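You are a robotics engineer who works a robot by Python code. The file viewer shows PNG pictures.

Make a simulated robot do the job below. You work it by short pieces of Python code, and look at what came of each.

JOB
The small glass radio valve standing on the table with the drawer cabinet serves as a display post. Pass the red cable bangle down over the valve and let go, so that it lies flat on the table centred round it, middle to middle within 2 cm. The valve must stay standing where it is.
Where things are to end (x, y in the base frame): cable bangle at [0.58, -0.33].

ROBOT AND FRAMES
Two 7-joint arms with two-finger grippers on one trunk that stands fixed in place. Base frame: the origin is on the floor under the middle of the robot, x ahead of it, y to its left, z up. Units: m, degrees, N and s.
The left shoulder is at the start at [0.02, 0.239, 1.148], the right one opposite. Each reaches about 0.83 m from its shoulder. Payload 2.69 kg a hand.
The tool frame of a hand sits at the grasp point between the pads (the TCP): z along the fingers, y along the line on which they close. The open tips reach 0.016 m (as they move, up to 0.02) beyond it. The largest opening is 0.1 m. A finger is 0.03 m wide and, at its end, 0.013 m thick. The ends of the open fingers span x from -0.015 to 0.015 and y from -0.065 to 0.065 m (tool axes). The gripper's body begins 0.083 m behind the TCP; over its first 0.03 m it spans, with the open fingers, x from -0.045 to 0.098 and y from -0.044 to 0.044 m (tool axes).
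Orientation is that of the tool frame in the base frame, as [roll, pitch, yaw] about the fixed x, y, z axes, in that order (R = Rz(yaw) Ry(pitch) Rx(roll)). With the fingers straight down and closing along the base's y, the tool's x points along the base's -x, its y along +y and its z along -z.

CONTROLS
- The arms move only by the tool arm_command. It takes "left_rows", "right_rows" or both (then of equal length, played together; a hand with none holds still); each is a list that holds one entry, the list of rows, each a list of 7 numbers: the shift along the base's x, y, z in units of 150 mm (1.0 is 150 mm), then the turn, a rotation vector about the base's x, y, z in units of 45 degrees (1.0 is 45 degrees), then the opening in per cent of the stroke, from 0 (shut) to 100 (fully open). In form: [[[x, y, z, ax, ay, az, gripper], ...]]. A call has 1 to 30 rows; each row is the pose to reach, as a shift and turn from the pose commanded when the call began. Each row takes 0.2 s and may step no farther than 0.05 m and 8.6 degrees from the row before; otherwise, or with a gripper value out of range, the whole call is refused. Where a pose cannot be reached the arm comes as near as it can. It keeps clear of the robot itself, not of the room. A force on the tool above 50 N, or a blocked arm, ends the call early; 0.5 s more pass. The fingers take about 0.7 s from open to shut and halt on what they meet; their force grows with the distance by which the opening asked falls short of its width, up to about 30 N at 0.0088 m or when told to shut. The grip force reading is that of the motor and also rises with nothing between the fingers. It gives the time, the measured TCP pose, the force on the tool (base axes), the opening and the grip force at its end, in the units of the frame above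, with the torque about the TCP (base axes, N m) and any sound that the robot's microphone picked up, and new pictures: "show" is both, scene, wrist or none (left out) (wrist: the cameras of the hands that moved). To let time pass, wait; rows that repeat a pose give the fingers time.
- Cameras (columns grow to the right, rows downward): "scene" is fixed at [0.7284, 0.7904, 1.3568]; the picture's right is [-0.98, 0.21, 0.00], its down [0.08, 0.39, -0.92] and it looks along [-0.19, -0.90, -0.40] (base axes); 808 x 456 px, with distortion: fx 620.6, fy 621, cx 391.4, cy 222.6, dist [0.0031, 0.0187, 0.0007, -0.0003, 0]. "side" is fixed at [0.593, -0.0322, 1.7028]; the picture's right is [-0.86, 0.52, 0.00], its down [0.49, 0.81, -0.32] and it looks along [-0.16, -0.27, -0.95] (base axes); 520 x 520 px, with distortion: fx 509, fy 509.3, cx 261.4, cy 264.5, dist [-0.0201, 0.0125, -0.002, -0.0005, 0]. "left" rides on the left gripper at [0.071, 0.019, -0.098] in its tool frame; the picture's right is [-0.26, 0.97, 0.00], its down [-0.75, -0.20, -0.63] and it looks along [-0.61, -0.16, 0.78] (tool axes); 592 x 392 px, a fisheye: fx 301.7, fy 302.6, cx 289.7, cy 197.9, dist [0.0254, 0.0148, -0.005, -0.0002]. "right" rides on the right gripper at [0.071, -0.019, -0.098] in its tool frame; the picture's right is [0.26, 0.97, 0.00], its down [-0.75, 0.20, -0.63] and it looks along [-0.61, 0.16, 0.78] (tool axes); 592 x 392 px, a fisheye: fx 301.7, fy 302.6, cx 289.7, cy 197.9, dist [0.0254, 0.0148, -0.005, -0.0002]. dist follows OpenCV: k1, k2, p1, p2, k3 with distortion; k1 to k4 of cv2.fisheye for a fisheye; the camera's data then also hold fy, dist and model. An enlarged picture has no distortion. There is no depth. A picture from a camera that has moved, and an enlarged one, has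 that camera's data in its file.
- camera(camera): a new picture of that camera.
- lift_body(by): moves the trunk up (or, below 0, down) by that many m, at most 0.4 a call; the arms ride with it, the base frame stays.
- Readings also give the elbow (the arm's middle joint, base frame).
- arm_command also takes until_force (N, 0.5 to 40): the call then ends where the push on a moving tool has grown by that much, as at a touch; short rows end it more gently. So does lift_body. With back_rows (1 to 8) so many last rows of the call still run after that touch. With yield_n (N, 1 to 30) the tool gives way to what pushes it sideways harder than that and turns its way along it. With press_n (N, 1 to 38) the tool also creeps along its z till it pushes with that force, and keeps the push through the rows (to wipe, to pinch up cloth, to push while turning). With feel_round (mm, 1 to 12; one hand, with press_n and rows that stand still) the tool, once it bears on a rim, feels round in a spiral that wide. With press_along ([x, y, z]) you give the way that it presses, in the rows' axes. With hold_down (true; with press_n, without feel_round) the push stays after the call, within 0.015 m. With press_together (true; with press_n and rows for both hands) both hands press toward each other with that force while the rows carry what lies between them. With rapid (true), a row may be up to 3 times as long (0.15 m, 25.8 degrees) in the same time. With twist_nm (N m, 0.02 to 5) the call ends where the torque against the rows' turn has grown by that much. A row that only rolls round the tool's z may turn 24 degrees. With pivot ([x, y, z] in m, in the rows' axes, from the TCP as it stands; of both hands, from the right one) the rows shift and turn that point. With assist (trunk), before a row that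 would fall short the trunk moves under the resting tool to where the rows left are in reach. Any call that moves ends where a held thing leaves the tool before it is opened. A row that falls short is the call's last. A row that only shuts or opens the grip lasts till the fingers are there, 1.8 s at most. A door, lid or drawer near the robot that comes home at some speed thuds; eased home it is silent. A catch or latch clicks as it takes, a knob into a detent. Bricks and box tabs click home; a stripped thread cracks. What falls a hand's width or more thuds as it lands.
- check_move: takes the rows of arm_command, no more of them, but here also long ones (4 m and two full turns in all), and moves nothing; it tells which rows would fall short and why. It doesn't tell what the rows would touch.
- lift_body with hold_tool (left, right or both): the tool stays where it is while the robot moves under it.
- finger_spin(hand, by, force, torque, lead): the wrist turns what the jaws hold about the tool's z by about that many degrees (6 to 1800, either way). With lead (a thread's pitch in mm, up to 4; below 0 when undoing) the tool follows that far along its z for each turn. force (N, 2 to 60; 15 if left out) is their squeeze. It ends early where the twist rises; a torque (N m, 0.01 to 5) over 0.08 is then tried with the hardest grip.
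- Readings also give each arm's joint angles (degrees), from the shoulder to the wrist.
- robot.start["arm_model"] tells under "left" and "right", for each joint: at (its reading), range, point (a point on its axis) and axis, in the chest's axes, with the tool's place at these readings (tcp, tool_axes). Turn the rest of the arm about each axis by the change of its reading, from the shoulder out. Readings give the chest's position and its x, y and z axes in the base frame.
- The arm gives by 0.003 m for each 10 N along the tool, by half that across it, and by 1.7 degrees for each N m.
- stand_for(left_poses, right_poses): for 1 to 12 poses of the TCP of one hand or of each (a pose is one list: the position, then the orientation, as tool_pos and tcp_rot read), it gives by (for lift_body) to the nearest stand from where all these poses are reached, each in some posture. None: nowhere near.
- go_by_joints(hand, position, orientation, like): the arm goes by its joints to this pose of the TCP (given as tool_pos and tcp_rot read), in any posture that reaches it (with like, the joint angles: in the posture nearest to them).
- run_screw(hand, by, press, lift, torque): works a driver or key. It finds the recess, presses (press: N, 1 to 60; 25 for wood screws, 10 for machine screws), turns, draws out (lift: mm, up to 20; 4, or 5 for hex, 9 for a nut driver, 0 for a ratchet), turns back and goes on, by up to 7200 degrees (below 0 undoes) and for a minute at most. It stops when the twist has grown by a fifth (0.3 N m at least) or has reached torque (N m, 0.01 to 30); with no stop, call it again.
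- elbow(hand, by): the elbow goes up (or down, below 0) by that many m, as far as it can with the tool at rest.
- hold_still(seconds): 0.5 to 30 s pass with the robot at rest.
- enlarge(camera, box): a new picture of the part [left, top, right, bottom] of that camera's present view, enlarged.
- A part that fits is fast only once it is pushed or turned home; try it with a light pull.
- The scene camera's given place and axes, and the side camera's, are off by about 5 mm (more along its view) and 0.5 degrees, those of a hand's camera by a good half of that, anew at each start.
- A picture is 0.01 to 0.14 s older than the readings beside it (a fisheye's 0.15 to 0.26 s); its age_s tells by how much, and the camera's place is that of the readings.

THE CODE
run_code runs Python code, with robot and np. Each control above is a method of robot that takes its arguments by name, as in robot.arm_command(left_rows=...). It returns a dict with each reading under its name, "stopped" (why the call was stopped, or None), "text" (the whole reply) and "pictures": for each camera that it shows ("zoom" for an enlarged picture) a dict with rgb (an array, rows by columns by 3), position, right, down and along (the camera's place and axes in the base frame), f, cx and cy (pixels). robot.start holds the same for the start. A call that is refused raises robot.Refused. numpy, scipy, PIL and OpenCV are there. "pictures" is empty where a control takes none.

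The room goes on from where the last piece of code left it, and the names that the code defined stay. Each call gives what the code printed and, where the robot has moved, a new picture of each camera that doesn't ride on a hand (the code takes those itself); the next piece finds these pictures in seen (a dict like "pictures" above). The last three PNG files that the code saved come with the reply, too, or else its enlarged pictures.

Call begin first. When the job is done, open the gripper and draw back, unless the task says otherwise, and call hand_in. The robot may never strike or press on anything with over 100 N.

Request:
begin()

```text
The code runs in /workdir/runs/start0.
t: 0.0
left_tool_pos: [0.4301, -0.007, 1.0764]
left_tcp_rot: [180.0, 0.0, 180.0]
left_contact_force: [0.5, 0.0, -0.2]
left_wrist_torque: [0.01, 0.02, -0.02]
left_finger_gap: 0.1001
left_grip_force: 0.1
left_joint angles: [150.2, -9.7, 35.3, 89.7, -11.9, -60.3, 41.1]
left_elbow: [0.1967, 0.1674, 1.4066]
right_tool_pos: [0.3596, -0.4993, 1.0775]
right_tcp_rot: [179.8, 0.0, 179.9]
right_contact_force: [0.4, 0.3, -0.6]
right_wrist_torque: [-0.01, 0.01, 0.03]
right_finger_gap: 0.0999
right_grip_force: 0.0
right_joint angles: [167.6, 21.8, -30.6, 102.6, -13.4, -55.2, -27.6]
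right_elbow: [0.1083, -0.3712, 1.4323]
trunk travel left (down, up): [-0.375, 0.315]
chest position: [0.0203, 0.0002, 1.1479]
chest axes: [[0.9999, -0.0003, -0.0172], [0.0003, 1.0, 0.0001], [0.0172, -0.0001, 0.9999]]
at 0 s; pictures: scene, side
```

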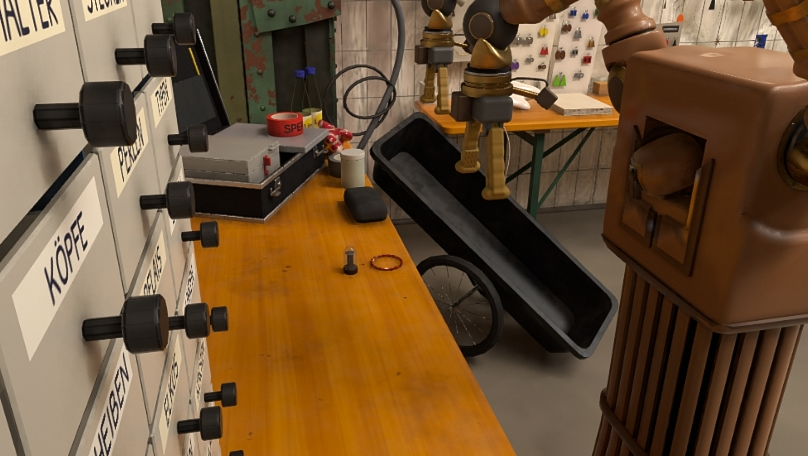

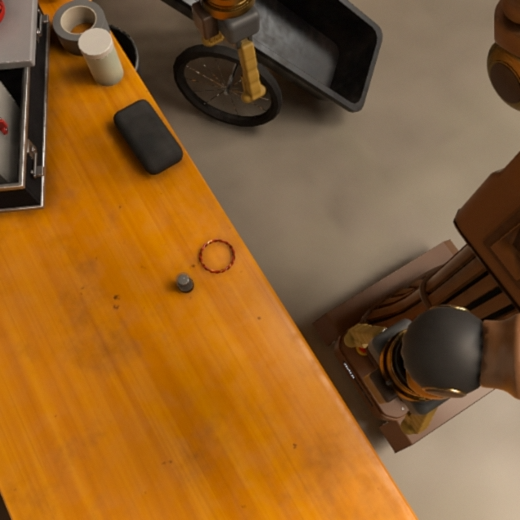

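```python
from PIL import Image
import cv2
print(robot.start.keys())
for k,v in robot.start['pictures'].items(): print(k,{a:b for a,b in v.items() if a!='rgb'})
z1=robot.enlarge(camera='scene',box=[325,230,425,290])['pictures']['zoom']
z2=robot.enlarge(camera='side',box=[160,220,250,310])['pictures']['zoom']
for z in (z1,z2): print(z['rgb'].shape,{a:b for a,b in z.items() if a!='rgb'})
Image.fromarray(z1['rgb']).save('z1.png');Image.fromarray(z2['rgb']).save('z2.png')
```

```text
dict_keys(['stopped', 'text', 't', 'left_tool_pos', 'left_tcp_rot', 'left_contact_force', 'left_wrist_torque', 'left_finger_gap', 'left_grip_force', 'left_joint angles', 'left_elbow', 'right_tool_pos', 'right_tcp_rot', 'right_contact_force', 'right_wrist_torque', 'right_finger_gap', 'right_grip_force', 'right_joint angles', 'right_elbow', 'trunk travel left (down, up)', 'chest position', 'chest axes', 'pictures', 'arm_model'])
scene {'position': array([0.7284, 0.7904, 1.3568]), 'right': array([-0.9782,  0.2075,  0.    ]), 'down': array([ 0.0823,  0.388 , -0.918 ]), 'along': array([-0.1905, -0.898 , -0.3967]), 'f': 620.6, 'cx': 391.4, 'cy': 222.6, 'fy': 621.0, 'dist': array([ 0.0031,  0.0187,  0.0007, -0.0003,  0.    ]), 'model': 'radial', 'age_s': 0.027}
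right {'position': array([ 0.2894, -0.5177,  1.1747]), 'right': array([-0.2567,  0.9664,  0.0034]), 'down': array([0.7511, 0.1973, 0.63  ]), 'along': array([ 0.6082,  0.1643, -0.7766]), 'f': 301.7, 'cx': 289.7, 'cy': 197.9, 'fy': 302.6, 'dist': array([ 0.0254,  0.0148, -0.005 , -0.0002]), 'model': 'fisheye', 'age_s': 0.166}
left {'position': array([0.3593, 0.0096, 1.1758]), 'right': array([0.2581, 0.9661, 0.0034]), 'down': array([ 0.7509, -0.2029,  0.6284]), 'along': array([ 0.6078, -0.1596, -0.7779]), 'f': 301.7, 'cx': 289.7, 'cy': 197.9, 'fy': 302.6, 'dist': array([ 0.0254,  0.0148, -0.005 , -0.0002]), 'model': 'fisheye', 'age_s': 0.203}
side {'position': array([ 0.593 , -0.0322,  1.7028]), 'right': array([-0.8571,  0.5151,  0.    ]), 'down': array([ 0.4889,  0.8135, -0.315 ]), 'along': array([-0.1623, -0.27  , -0.9491]), 'f': 509.0, 'cx': 261.4, 'cy': 264.5, 'fy': 509.3, 'dist': array([-0.0201,  0.0125, -0.002 , -0.0005,  0.    ]), 'model': 'radial', 'age_s': 0.024}
(455, 808, 3) {'position': array([0.7284, 0.7904, 1.3568]), 'right': array([-0.9782,  0.2075,  0.    ]), 'down': array([ 0.0823,  0.388 , -0.918 ]), 'along': array([-0.1905, -0.898 , -0.3967]), 'f': 4711.7, 'cx': 528.5, 'cy': -56.0, 'age_s': 0.027}
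(520, 520, 3) {'position': array([ 0.593 , -0.0322,  1.7028]), 'right': array([-0.8571,  0.5151,  0.    ]), 'down': array([ 0.4889,  0.8135, -0.315 ]), 'along': array([-0.1623, -0.27  , -0.9491]), 'f': 2937.5, 'cx': 585.7, 'cy': 256.6, 'age_s': 0.024}
at 0 s; pictures: z1.png, z2.png
```

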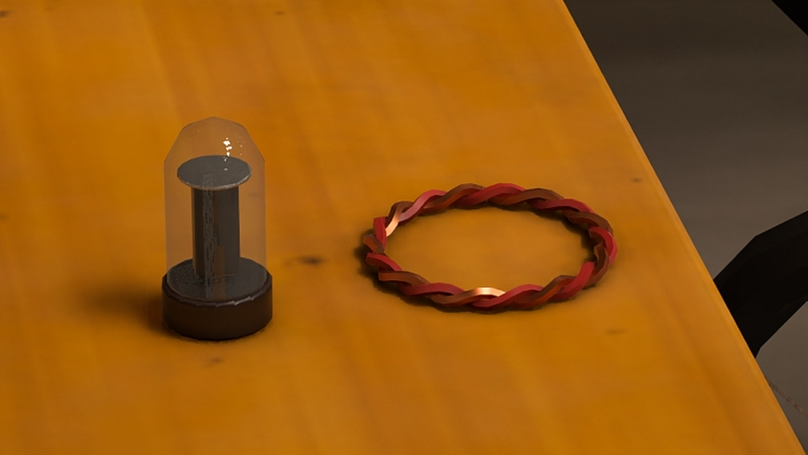

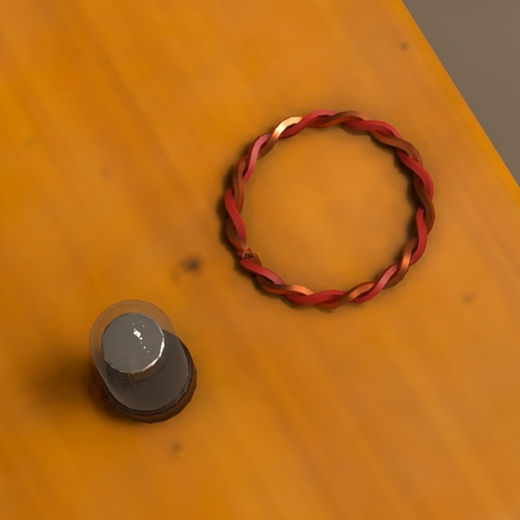

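```python
def ray(p,u,v):
    fy=p.get('fy',p['f'])
    if 'dist' in p:
        K=np.array([[p['f'],0,p['cx']],[0,fy,p['cy']],[0,0,1]])
        pt=np.array([[[u,v]]],float)
        if p['model']=='fisheye': x,y=cv2.fisheye.undistortPoints(pt,K,np.array(p['dist'],float))[0,0]
        else: x,y=cv2.undistortPoints(pt,K,np.array(p['dist'],float))[0,0]
    else: x,y=(u-p['cx'])/p['f'],(v-p['cy'])/fy
    d=np.array(p['along'])+x*np.array(p['right'])+y*np.array(p['down'])
    return np.array(p['position'],float),d/np.linalg.norm(d)
def tri(*rs):
    A=np.zeros((3,3));b=np.zeros(3)
    for o,d in rs:
        M=np.eye(3)-np.outer(d,d);A+=M;b+=M@o
    x=np.linalg.solve(A,b)
    return x,[float(np.linalg.norm(np.cross(x-o,d))) for o,d in rs]
def onz(p,u,v,z):
    o,d=ray(p,u,v);return o+d*(z-o[2])/d[2]
def proj(p,X):
    X=np.atleast_2d(X)-p['position']
    c=np.stack([X@p['right'],X@p['down'],X@p['along']],1)
    fy=p.get('fy',p['f'])
    K=np.array([[p['f'],0,p['cx']],[0,fy,p['cy']],[0,0,1]])
    if 'dist' in p:
        if p['model']=='fisheye': return cv2.fisheye.projectPoints(c[:,None,:],np.zeros(3),np.zeros(3),K,np.array(p['dist'],float))[0][:,0]
        return cv2.projectPoints(c,np.zeros(3),np.zeros(3),K,np.array(p['dist'],float))[0][:,0]
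    return np.stack([p['f']*c[:,0]/c[:,2]+p['cx'],fy*c[:,1]/c[:,2]+p['cy']],1)
np.set_printoptions(precision=4,suppress=True)
print('ring',tri(ray(z1,490,245),ray(z2,330,208)))
print('knot',tri(ray(z1,311,261),ray(z2,192,265)))
print('spot',tri(ray(z1,636,180),ray(z2,404,46)))
print('spot',tri(ray(z1,615,331),ray(z2,469,298)))
print('disc',tri(ray(z1,214,171),ray(z2,134,343)))
print('top',tri(ray(z1,214,120),ray(z2,130,335)))
print('base',tri(ray(z1,217,314),ray(z2,155,382)))
Image.fromarray(robot.start['pictures']['right']['rgb']).save('r.png')
```

```text
ring (array([ 0.4962, -0.3607,  0.7577]), [0.0009535205945832217, 0.0009535205945832599])
knot (array([ 0.5459, -0.3682,  0.7543]), [0.001201811201025736, 0.0012018112010257446])
spot (array([ 0.4444, -0.4013,  0.7531]), [0.0006277561626835524, 0.0006277561626834907])
spot (array([ 0.4717, -0.3095,  0.7546]), [0.0005961740865344882, 0.0005961740865345241])
disc (array([ 0.5765, -0.3385,  0.7996]), [0.001328504242957423, 0.0013285042429575138])
top (array([ 0.5765, -0.3359,  0.816 ]), [0.0014086184437394637, 0.001408618443739242])
base (array([ 0.5766, -0.3375,  0.7569]), [0.0009434172895680165, 0.0009434172895681342])
at 0 s; pictures: r.png
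```

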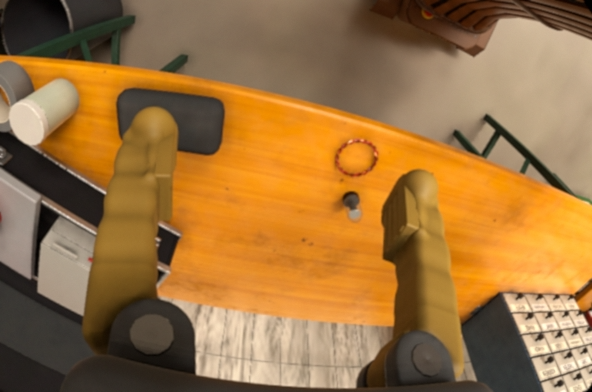

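```python
from scipy.spatial.transform import Rotation as Rot
last=robot.start
def st(r):
    print('t',r['t'],'stop',r['stopped'],'pos',r['right_tool_pos'],'rot',r['right_tcp_rot'],'F',r['right_contact_force'],'gap',r['right_finger_gap'],'gf',r['right_grip_force'])
def rows_to(d,rv=(0,0,0),g=100,step=0.03,hold=1):
    d=np.array(d,float);rv=np.array(rv,float)
    n=int(max(1,np.ceil(np.linalg.norm(d)/step),np.ceil(np.linalg.norm(rv)/6)))
    rows=[list(d*(i/n)/0.15)+list(rv*(i/n)/45)+[g] for i in range(1,n+1)]
    return [[ [float(x) for x in r] for r in rows+[rows[-1]]*hold]]
def mv(d,rv=(0,0,0),g=100,step=0.03,hold=1,**kw):
    global last
    last=robot.arm_command(right_rows=rows_to(d,rv,g,step,hold),**kw);st(last);return last
def goto(p,rpy=(180,0,180),g=100,**kw):
    d=np.array(p)-np.array(last['right_tool_pos'])
    rv=(Rot.from_euler('xyz',rpy,degrees=True)*Rot.from_euler('xyz',last['right_tcp_rot'],degrees=True).inv()).as_rotvec(degrees=True)
    return mv(d,rv,g,**kw)
print(robot.stand_for(right_poses=[[0.496,-0.361,0.77,180,0,180],[0.577,-0.338,0.77,180,0,180],[0.577,-0.338,0.88,180,0,180]])['text'])
print(robot.check_move(right_rows=rows_to(np.array([0.496,-0.361,0.88])-last['right_tool_pos']))['text'])
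r=goto([0.496,-0.361,0.88],show='wrist')
w1=r['pictures']['right'];Image.fromarray(w1['rgb']).resize((1184,784),Image.LANCZOS).save('w1.png')
print(r['text'])
```

```text
by: -0.1
every row is in reach
t 3.4 stop None pos [0.4949, -0.3603, 0.8795] rot [179.8, -0.1, 179.9] F [0.8, 0.0, -0.1] gap 0.0999 gf 0.0
t: 3.4
left_tool_pos: [0.4303, -0.0058, 1.0776]
left_tcp_rot: [179.9, -0.1, 180.0]
left_contact_force: [-0.9, -0.8, 0.7]
left_wrist_torque: [0.01, 0.0, -0.03]
left_finger_gap: 0.1001
left_grip_force: 0.1
left_joint angles: [150.3, -9.7, 35.2, 89.9, -11.9, -60.3, 41.1]
left_elbow: [0.1967, 0.1674, 1.4066]
right_tool_pos: [0.4949, -0.3603, 0.8795]
right_tcp_rot: [179.8, -0.1, 179.9]
right_contact_force: [0.8, 0.0, -0.1]
right_wrist_torque: [0.02, -0.01, -0.03]
right_finger_gap: 0.0999
right_grip_force: 0.0
right_joint angles: [128.0, 13.8, -7.2, 91.4, -3.9, -34.6, -12.0]
right_elbow: [0.2818, -0.3195, 1.3169]
right joints allow a turn about the tool's z of: [220.0, -200.0]
trunk travel left (down, up): [-0.375, 0.315]
chest position: [0.0204, 0.0002, 1.1479]
chest axes: [[0.9999, -0.0003, -0.0173], [0.0003, 1.0, 0.0001], [0.0173, -0.0001, 0.9999]]
at 3 s; pictures: scene, side, w1.png
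```

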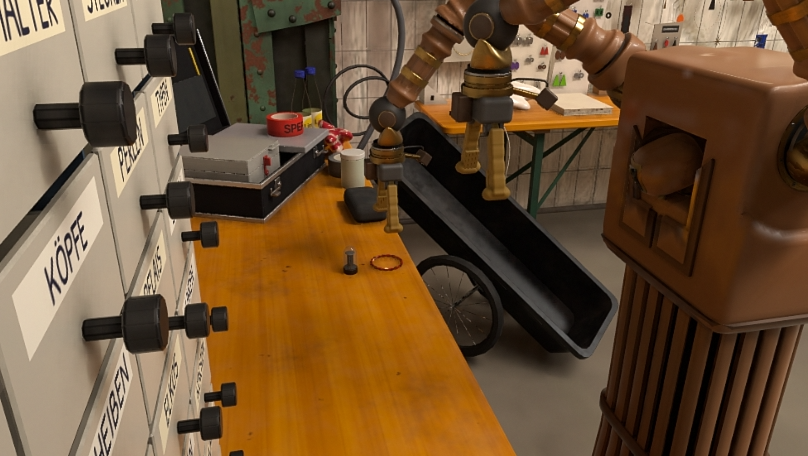

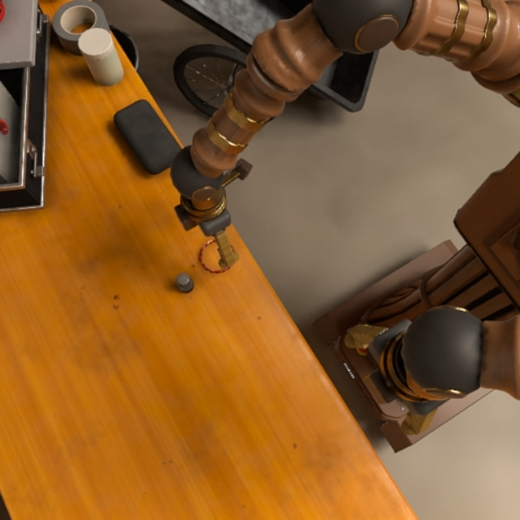

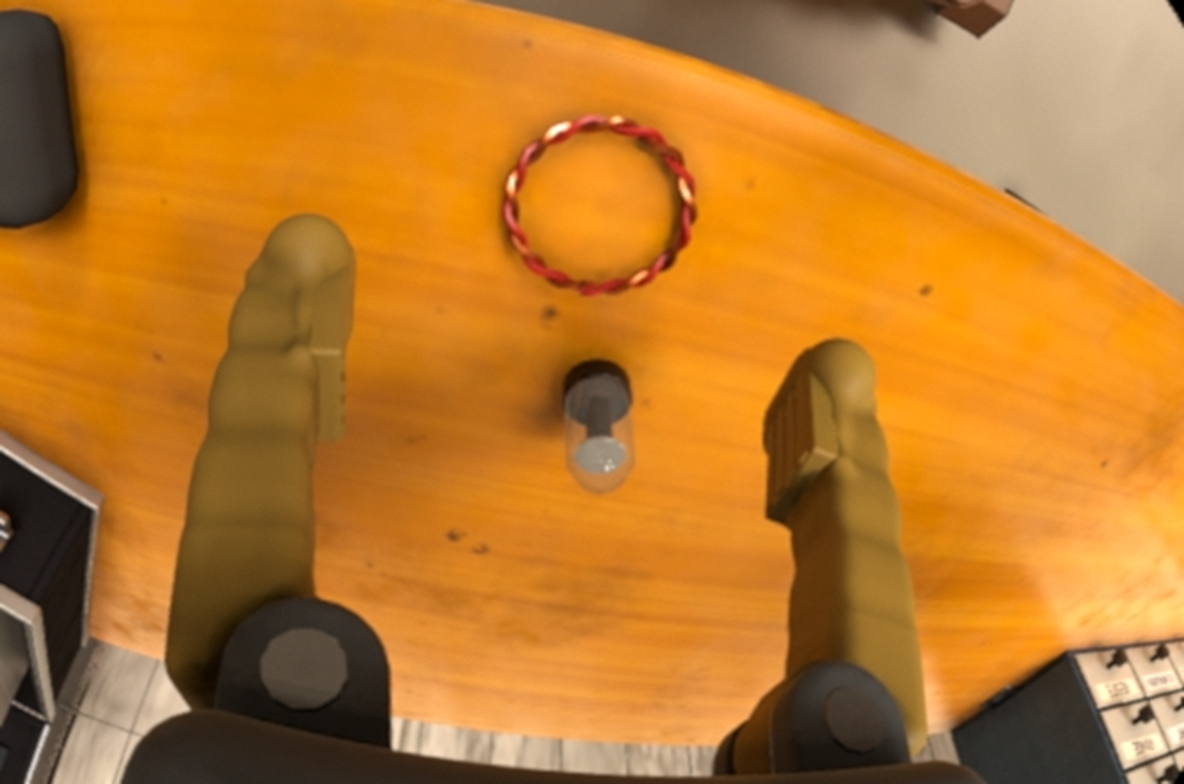

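```python
def W(p,u,v): return ray(p,(u-0.5)/2,(v-0.5)/2)
print('ring',tri(W(w1,600,204),ray(z1,490,245),ray(z2,330,208)))
print('knot',tri(W(w1,549,314),ray(z1,311,261),ray(z2,192,265)))
print('disc',tri(W(w1,600,455),ray(z1,214,171),ray(z2,134,343)))
def fitc(P):
    A=np.c_[2*P[:,:2],np.ones(len(P))];b=(P[:,:2]**2).sum(1);s=np.linalg.lstsq(A,b,rcond=None)[0]
    return s[:2],np.sqrt(s[2]+s[0]**2+s[1]**2)
pts=[(600,122),(512,200),(688,200),(598,288),(535,150),(665,148),(668,260),(535,264)]
for z in (0.754,0.757,0.760):
    P=np.array([onz(w1,(u-.5)/2,(v-.5)/2,z) for u,v in pts]);print(z,fitc(P))
print('disc',onz(w1,300,227.3,0.7996))
z3=robot.enlarge(camera='scene',box=[335,170,445,285])['pictures']['zoom']
Image.fromarray(z3['rgb']).save('z3.png')
z4=robot.enlarge(camera='scene',box=[435,110,535,210])['pictures']['zoom']
Image.fromarray(z4['rgb']).save('z4.png')
```

```text
ring (array([ 0.4988, -0.3529,  0.7656]), [0.0038682236801907796, 0.003839395622951798, 0.004982223398071273])
knot (array([ 0.5488, -0.3595,  0.7641]), [0.004792968828713993, 0.005337919266025035, 0.005203916922770606])
disc (array([ 0.5785, -0.3307,  0.809 ]), [0.004309727033401062, 0.005433125490421666, 0.0046244857958739295])
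0.754 (array([ 0.5084, -0.3475]), np.float64(0.0350121570070707))
0.757 (array([ 0.5072, -0.348 ]), np.float64(0.03454093012945231))
0.76 (array([ 0.5061, -0.3484]), np.float64(0.03406970325183573))
disc [ 0.5926 -0.3249  0.7996]
at 3 s; pictures: z3.png, z4.png
```

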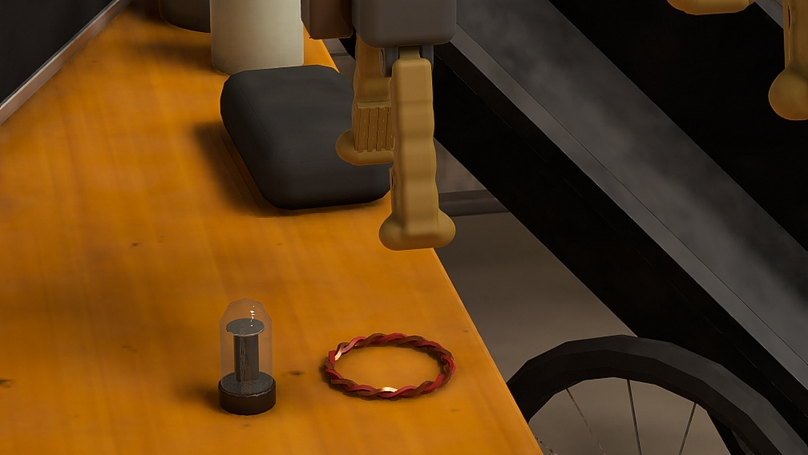

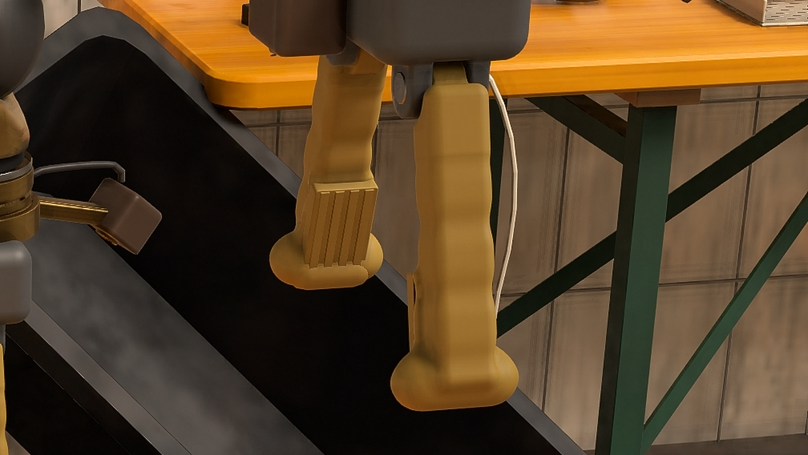

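```python
views=[(w1,dict(last))]
def snap(name):
    r=robot.camera(camera='right');p=r['pictures']['right'];views.append((p,dict(last)))
    Image.fromarray(p['rgb']).resize((1184,784),Image.LANCZOS).save(name);return p
goto([0.52,-0.355,0.88],(180,0,-100),g=74)
w2=snap('w2.png')
z5=robot.enlarge(camera='scene',box=[320,165,430,285])['pictures']['zoom']
Image.fromarray(z5['rgb']).save('z5.png');z5pose=dict(last)
goto([0.52,-0.355,0.88],(180,0,100),g=74)
w3=snap('w3.png')
```

```text
t 6.7 stop None pos [0.5194, -0.3551, 0.8796] rot [-179.8, 0.4, -100.1] F [-0.9, -0.5, -0.1] gap 0.0736 gf 0.0
t 12.6 stop None pos [0.5207, -0.3546, 0.8805] rot [-179.9, -0.5, 100.2] F [0.7, 0.8, -0.4] gap 0.0736 gf 0.0
at 13 s; pictures: scene, side, w2.png, z5.png, w3.png
```

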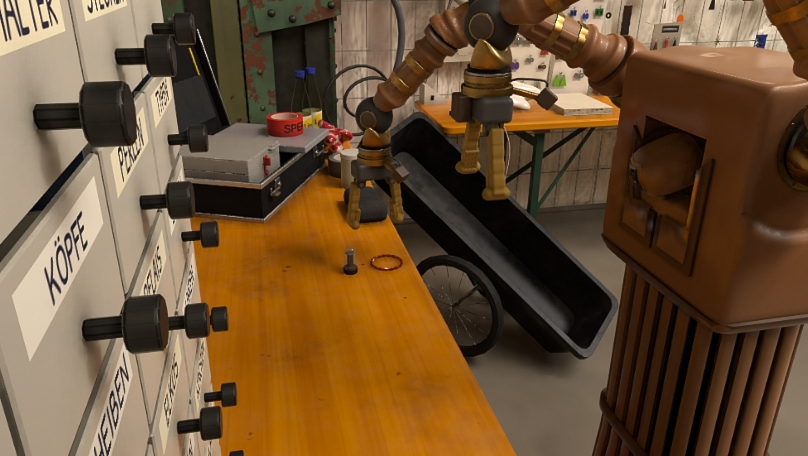

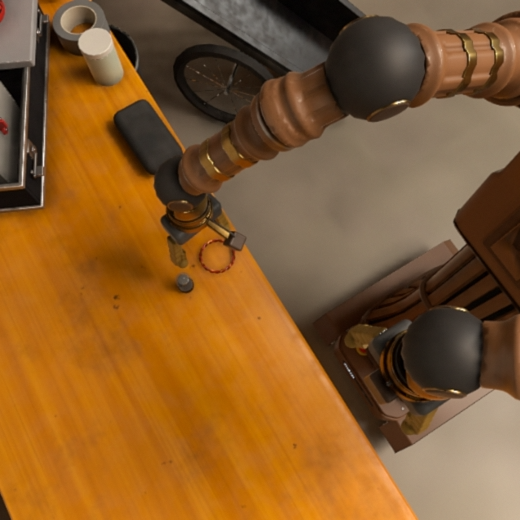

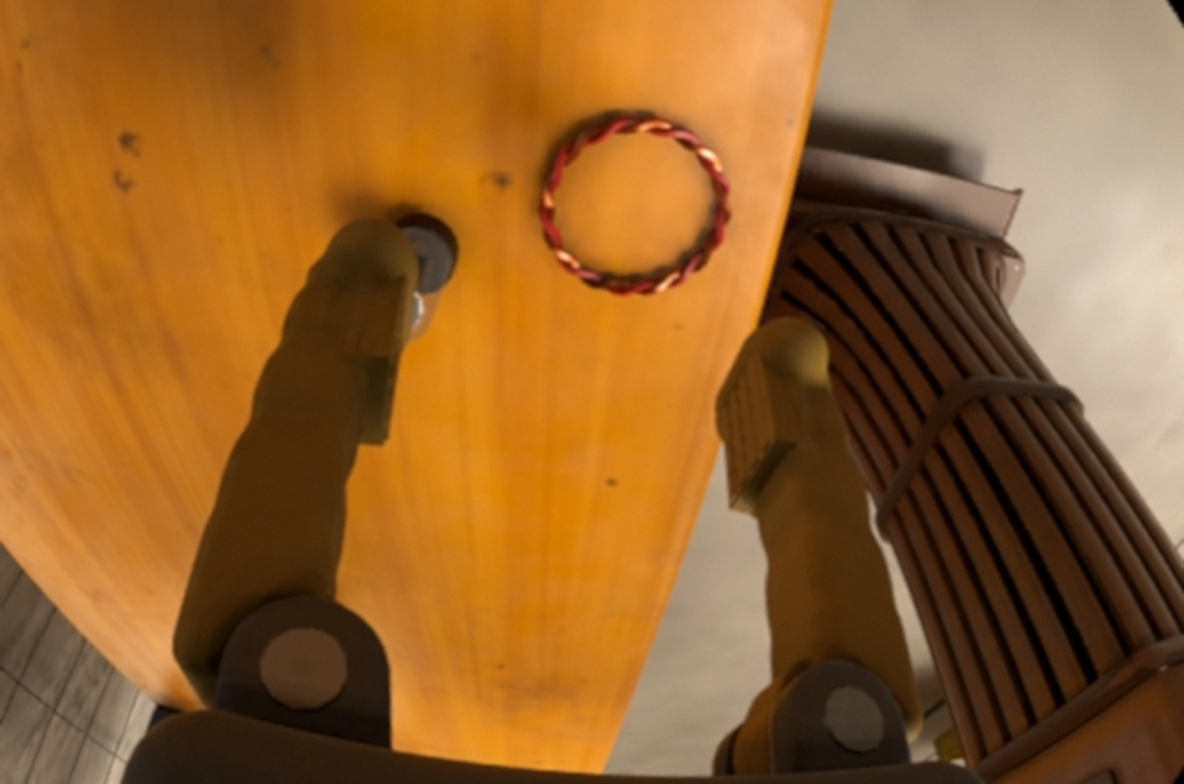

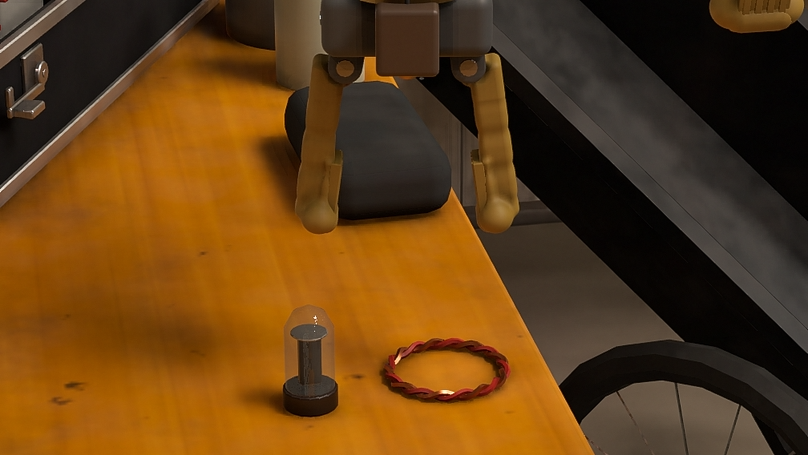

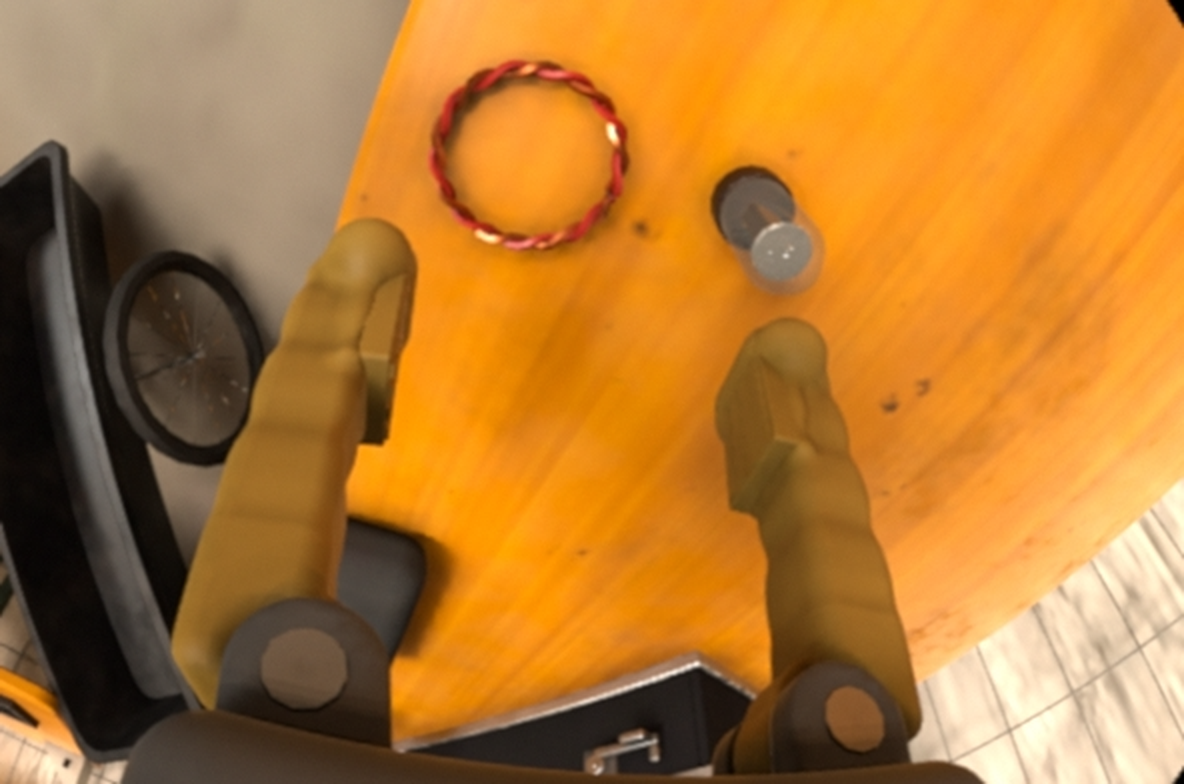

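```python
print('ring',tri(W(w1,600,204),W(w2,635,203),W(w3,529,155)))
print('knot',tri(W(w1,549,314),W(w2,500,180),W(w3,641,229)))
print('k2',tri(W(w1,455,537),W(w2,126,141),W(w3,890,404)))
print('k3',tri(W(w1,925,290),W(w2,611,482)))
print('disc',tri(W(w1,600,455),W(w3,781,251)))
ims=[]
for g in (74,30,6,0):
    mv([0,0,0],g=g,hold=3)
    z=robot.enlarge(camera='scene',box=[340,180,412,240])['pictures']['zoom'];ims.append(z['rgb'])
    print(z['rgb'].shape,z['f'],z['cx'],z['cy'],proj(z,last['right_tool_pos']))
Image.fromarray(np.vstack([np.hstack(ims[:2]),np.hstack(ims[2:])])).save('f.png')
w4=snap('w4.png')
```

```text
ring (array([ 0.5001, -0.3503,  0.7691]), [0.00035502107016922255, 0.0006660275442451278, 0.0009217800775557522])
knot (array([ 0.5483, -0.3573,  0.7732]), [0.0006279513590900386, 0.0016035692401697088, 0.0013680972469936714])
k2 (array([ 0.6966, -0.3769,  0.7764]), [0.0005270450329522404, 0.003193502813091936, 0.002676083956316074])
k3 (array([ 0.493 , -0.2089,  0.7739]), [0.0007617053135354468, 0.0007617053135354463])
disc (array([ 0.5768, -0.33  ,  0.816 ]), [0.0003001087319542276, 0.00030010873195427003])
t 13.5 stop None pos [0.5208, -0.3545, 0.8805] rot [-179.9, -0.5, 100.3] F [-0.4, -0.6, -0.2] gap 0.0736 gf 0.0
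(455, 808, 3) 4711.7 520.7 323.3 [[391.3702 233.0744]]
t 14.9 stop None pos [0.5209, -0.3545, 0.8806] rot [180.0, -0.3, 100.3] F [0.2, -0.3, -0.2] gap 0.0297 gf 0.0
(455, 808, 3) 4711.7 520.7 323.3 [[390.9973 232.7568]]
t 16.1 stop None pos [0.5208, -0.355, 0.8805] rot [-179.9, -0.3, 100.3] F [0.0, 0.5, 0.8] gap 0.005 gf 0.2
(455, 808, 3) 4711.7 520.7 323.3 [[391.0275 232.3795]]
t 17.3 stop None pos [0.5209, -0.3546, 0.8805] rot [-179.7, -0.3, 100.4] F [-0.5, -0.4, 0.0] gap 0.0 gf 27.5
(455, 808, 3) 4711.7 520.7 323.3 [[390.9329 232.9649]]
at 17 s; pictures: scene, side, f.png, w4.png
```

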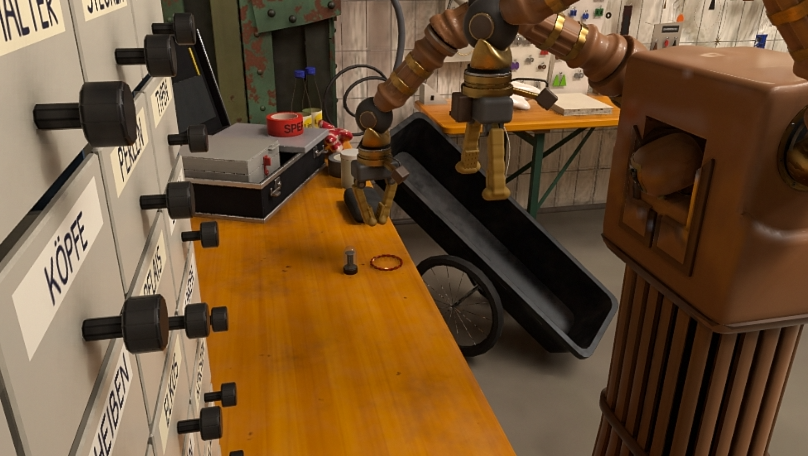

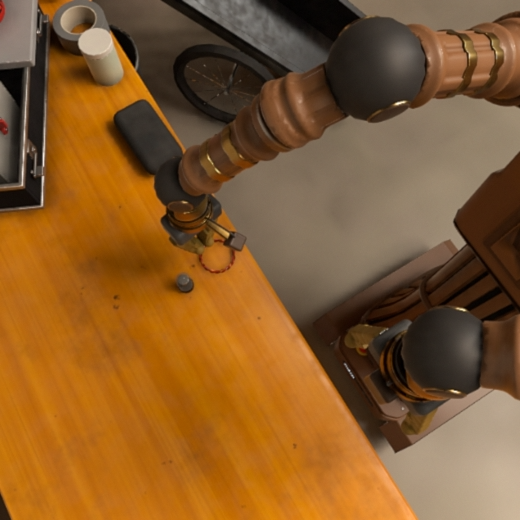

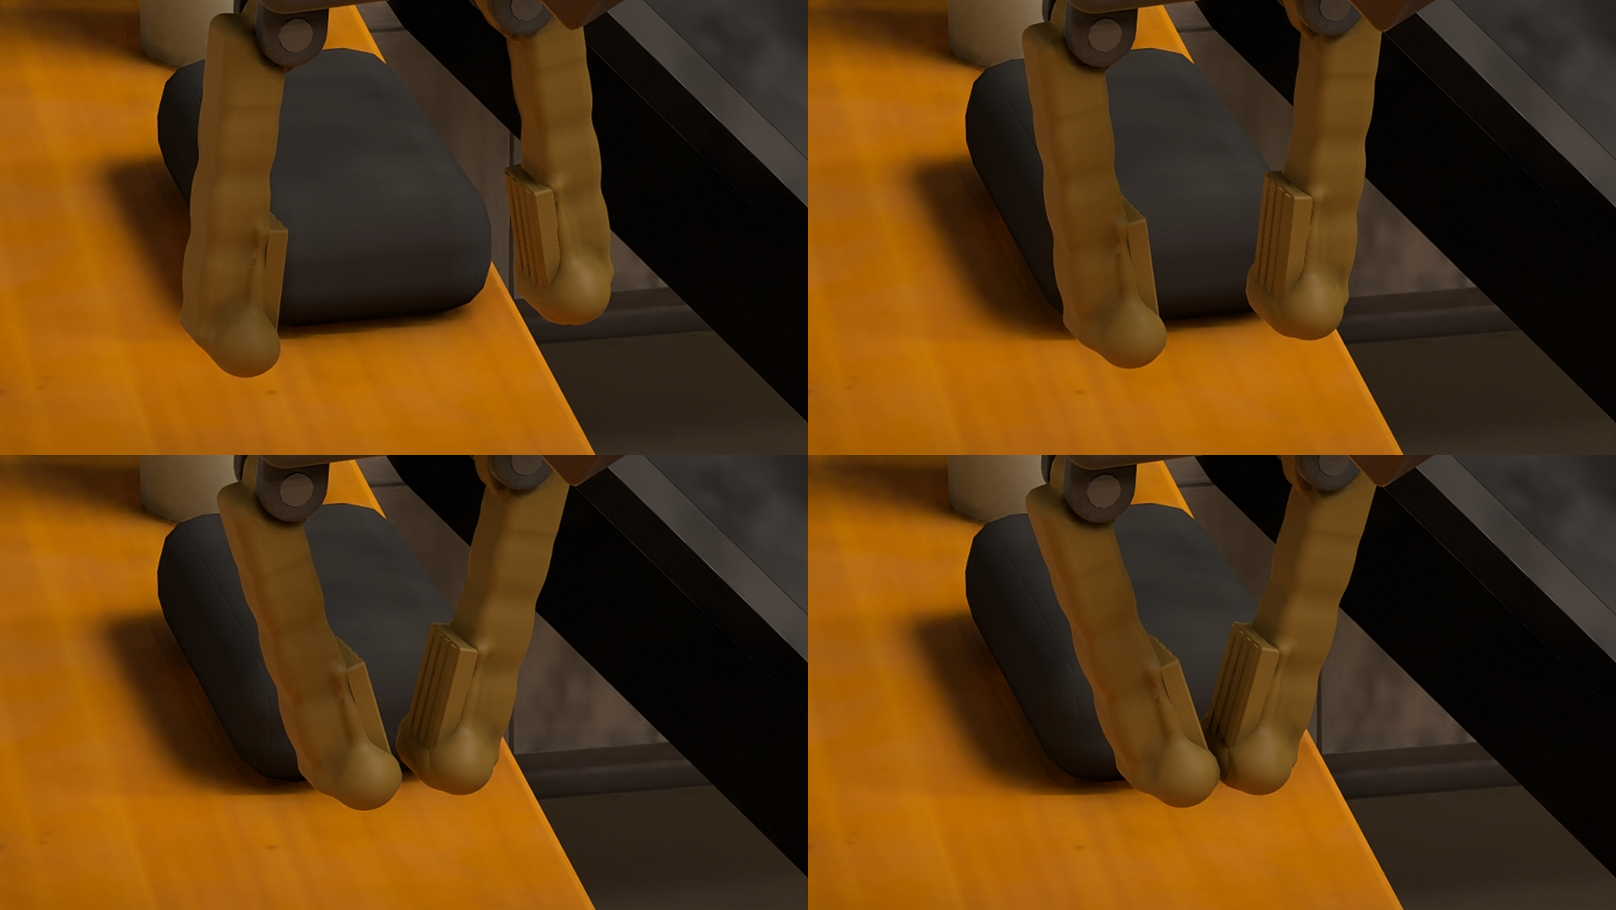

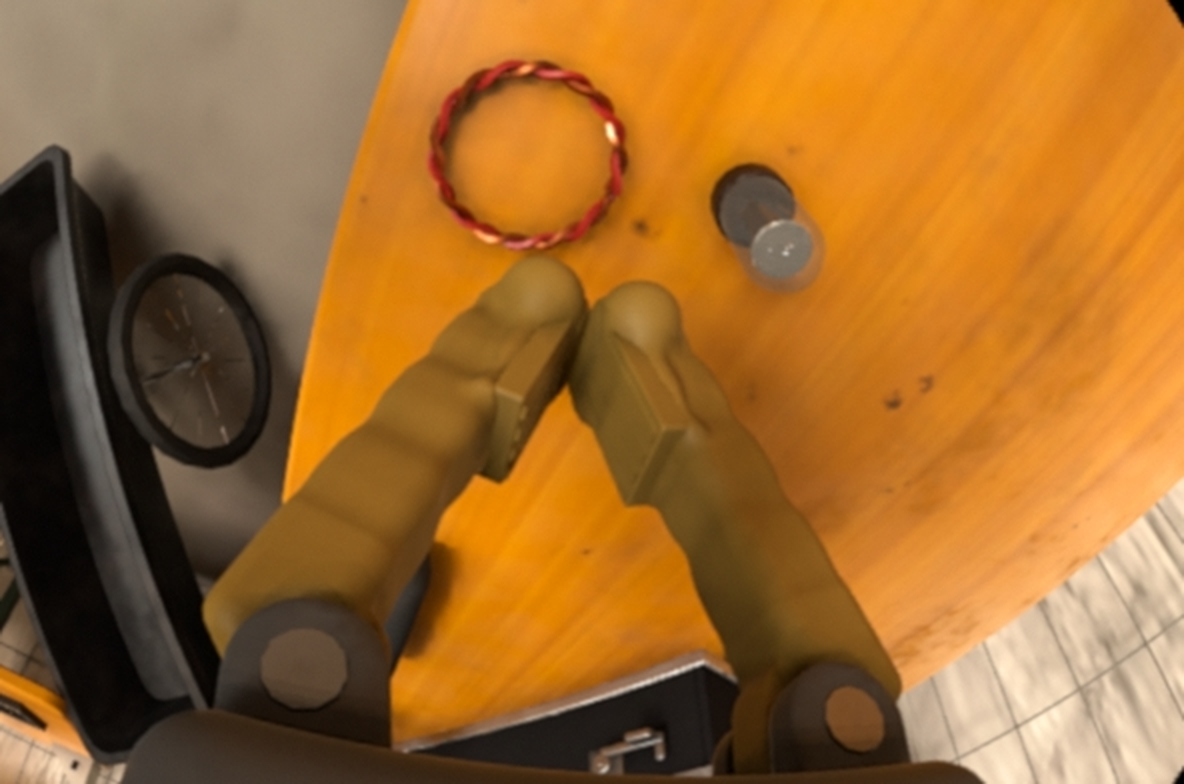

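```python
goto([0.51,-0.22,0.88],(180,0,180),g=72)
goto([0.51,-0.22,0.805],(180,0,180),g=72)
w5=snap('w5.png')
r=mv([0,0,-0.04],g=72,step=0.0015,hold=0,until_force=3)
r=robot.hold_still(seconds=0.6);last=r;st(r)
z6=robot.enlarge(camera='scene',box=[335,240,445,320])['pictures']['zoom']
Image.fromarray(z6['rgb']).save('z6.png')
w6=snap('w6.png')
```

```text
t 20.6 stop None pos [0.5095, -0.2211, 0.8798] rot [179.9, 0.2, 180.0] F [0.0, 0.9, 0.7] gap 0.0719 gf 0.0
t 21.9 stop None pos [0.5101, -0.2214, 0.8048] rot [179.7, -0.1, 179.7] F [0.6, 0.0, 0.2] gap 0.0719 gf 0.2
t 25.1 stop stopped in row 14 (right hand): the force on the tool changed by as much as was asked; the commanded pose now lies on the row's line, as far along as the tool got pos [0.51, -0.2189, 0.7898] rot [179.8, -0.1, 179.8] F [-0.6, -0.4, 0.5] gap 0.0725 gf 0.6
t 25.7 stop None pos [0.51, -0.2188, 0.7898] rot [179.8, -0.1, 179.7] F [0.2, 0.2, 0.0] gap 0.0719 gf 0.1
at 26 s; pictures: scene, side, w5.png, z6.png, w6.png
```

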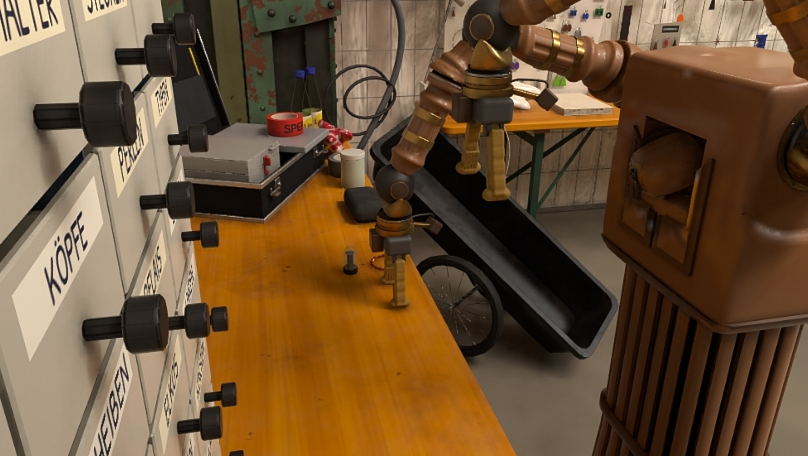

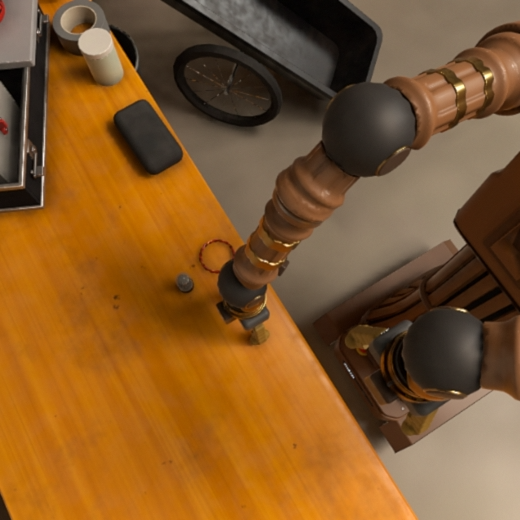

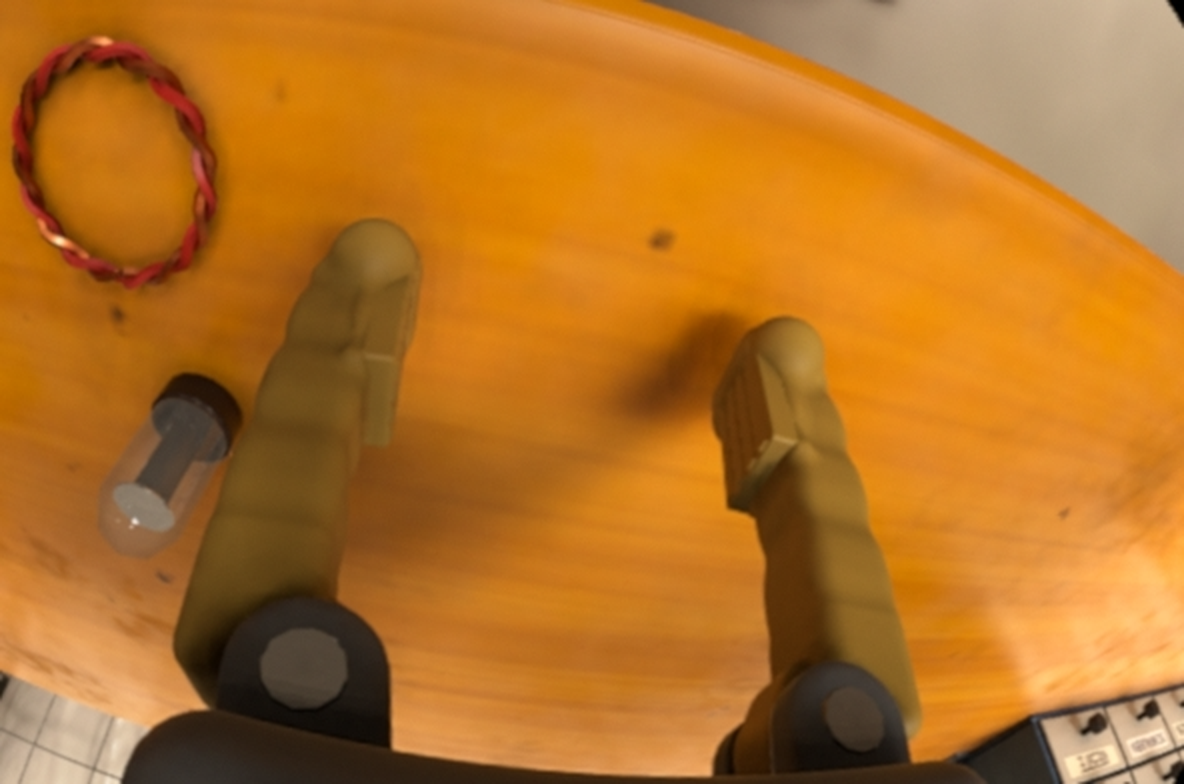

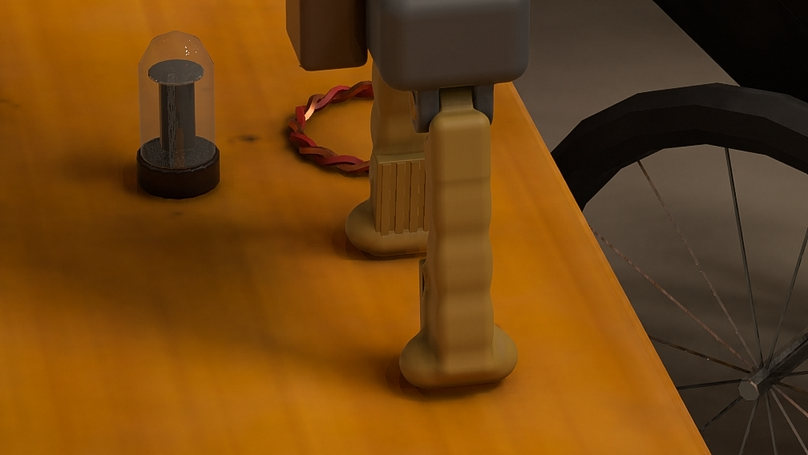

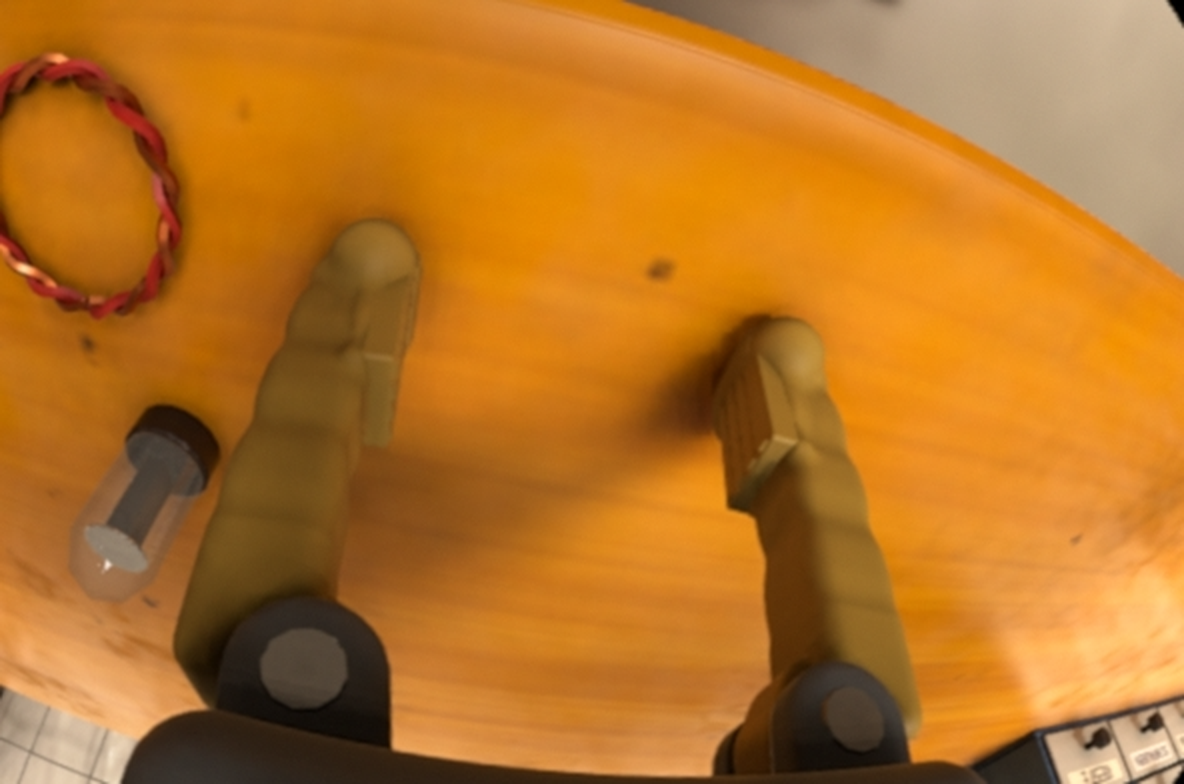

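```python
for i in range(8):
    mv([0,0,-0.0006],g=72,hold=3)
    if last['right_contact_force'][2]>2.5: break
print(last['text'])
```

```text
t 26.5 stop None pos [0.51, -0.2188, 0.7898] rot [179.8, -0.1, 179.7] F [0.6, -0.9, 0.7] gap 0.0719 gf 0.2
t 27.4 stop None pos [0.51, -0.2187, 0.7897] rot [180.0, -0.1, 179.8] F [1.0, -0.7, 2.3] gap 0.0725 gf 1.4
t 28.3 stop None pos [0.51, -0.2187, 0.7897] rot [180.0, -0.1, 179.8] F [0.4, -0.8, 3.1] gap 0.0725 gf 0.5
t: 28.3
left_tool_pos: [0.4296, -0.0051, 1.077]
left_tcp_rot: [179.9, -0.1, 180.0]
left_contact_force: [0.5, 0.8, 0.2]
left_mean force: [-0.12, 0.23, 0.52]
left_wrist_torque: [0.05, 0.01, -0.03]
left_finger_gap: 0.1001
left_grip_force: 0.1
left_joint angles: [150.3, -9.6, 35.2, 90.1, -11.9, -60.1, 41.0]
left_elbow: [0.1967, 0.1674, 1.4066]
right_tool_pos: [0.51, -0.2187, 0.7897]
right_tcp_rot: [180.0, -0.1, 179.8]
right_contact_force: [0.4, -0.8, 3.1]
right_mean force: [0.16, -0.53, 2.48]
right_wrist_torque: [-0.1, -0.03, -0.01]
right_finger_gap: 0.0725
right_grip_force: 0.5
right_joint angles: [113.9, -2.2, 0.9, 85.7, 0.0, -27.2, 2.5]
right_elbow: [0.3283, -0.2249, 1.2506]
right joints allow a turn about the tool's z of: [130.0, -210.0]
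trunk travel left (down, up): [-0.375, 0.315]
chest position: [0.0203, 0.0002, 1.1479]
chest axes: [[0.9999, 0.0, -0.0172], [0.0, 1.0, 0.0], [0.0172, 0.0, 0.9999]]
at 28 s; pictures: scene, side
```

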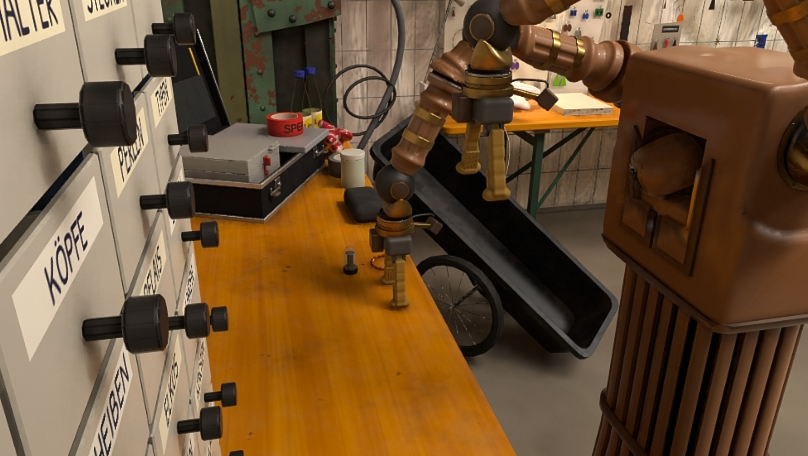

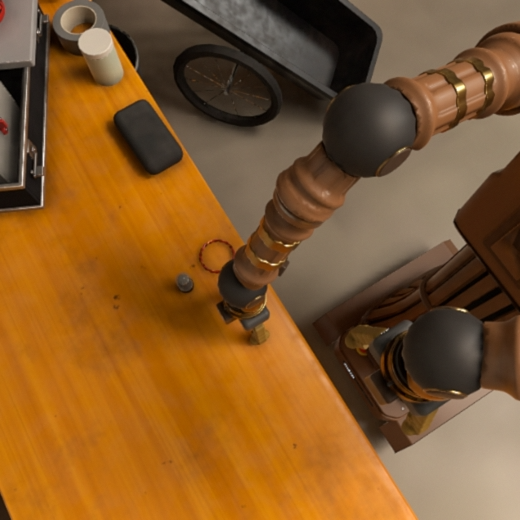

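```python
goto([0.51,-0.22,0.85],g=86)
goto([0.500,-0.350,0.85],g=86)
goto([0.500,-0.350,0.803],g=86,step=0.015)
w7=snap('w7.png')
z7=robot.enlarge(camera='scene',box=[335,225,435,290])['pictures']['zoom']
Image.fromarray(z7['rgb']).save('z7.png')
```

```text
t 29.4 stop None pos [0.5092, -0.2202, 0.8477] rot [180.0, -0.1, 179.8] F [-0.9, 1.1, 0.4] gap 0.0863 gf 0.1
t 31.0 stop None pos [0.4999, -0.3502, 0.8516] rot [179.7, -0.3, -179.7] F [0.4, -1.3, 0.2] gap 0.0863 gf 0.0
t 32.3 stop None pos [0.5015, -0.3498, 0.8008] rot [179.9, 0.3, 179.9] F [-0.2, -0.3, -0.8] gap 0.0863 gf 0.0
at 32 s; pictures: scene, side, w7.png, z7.png
```

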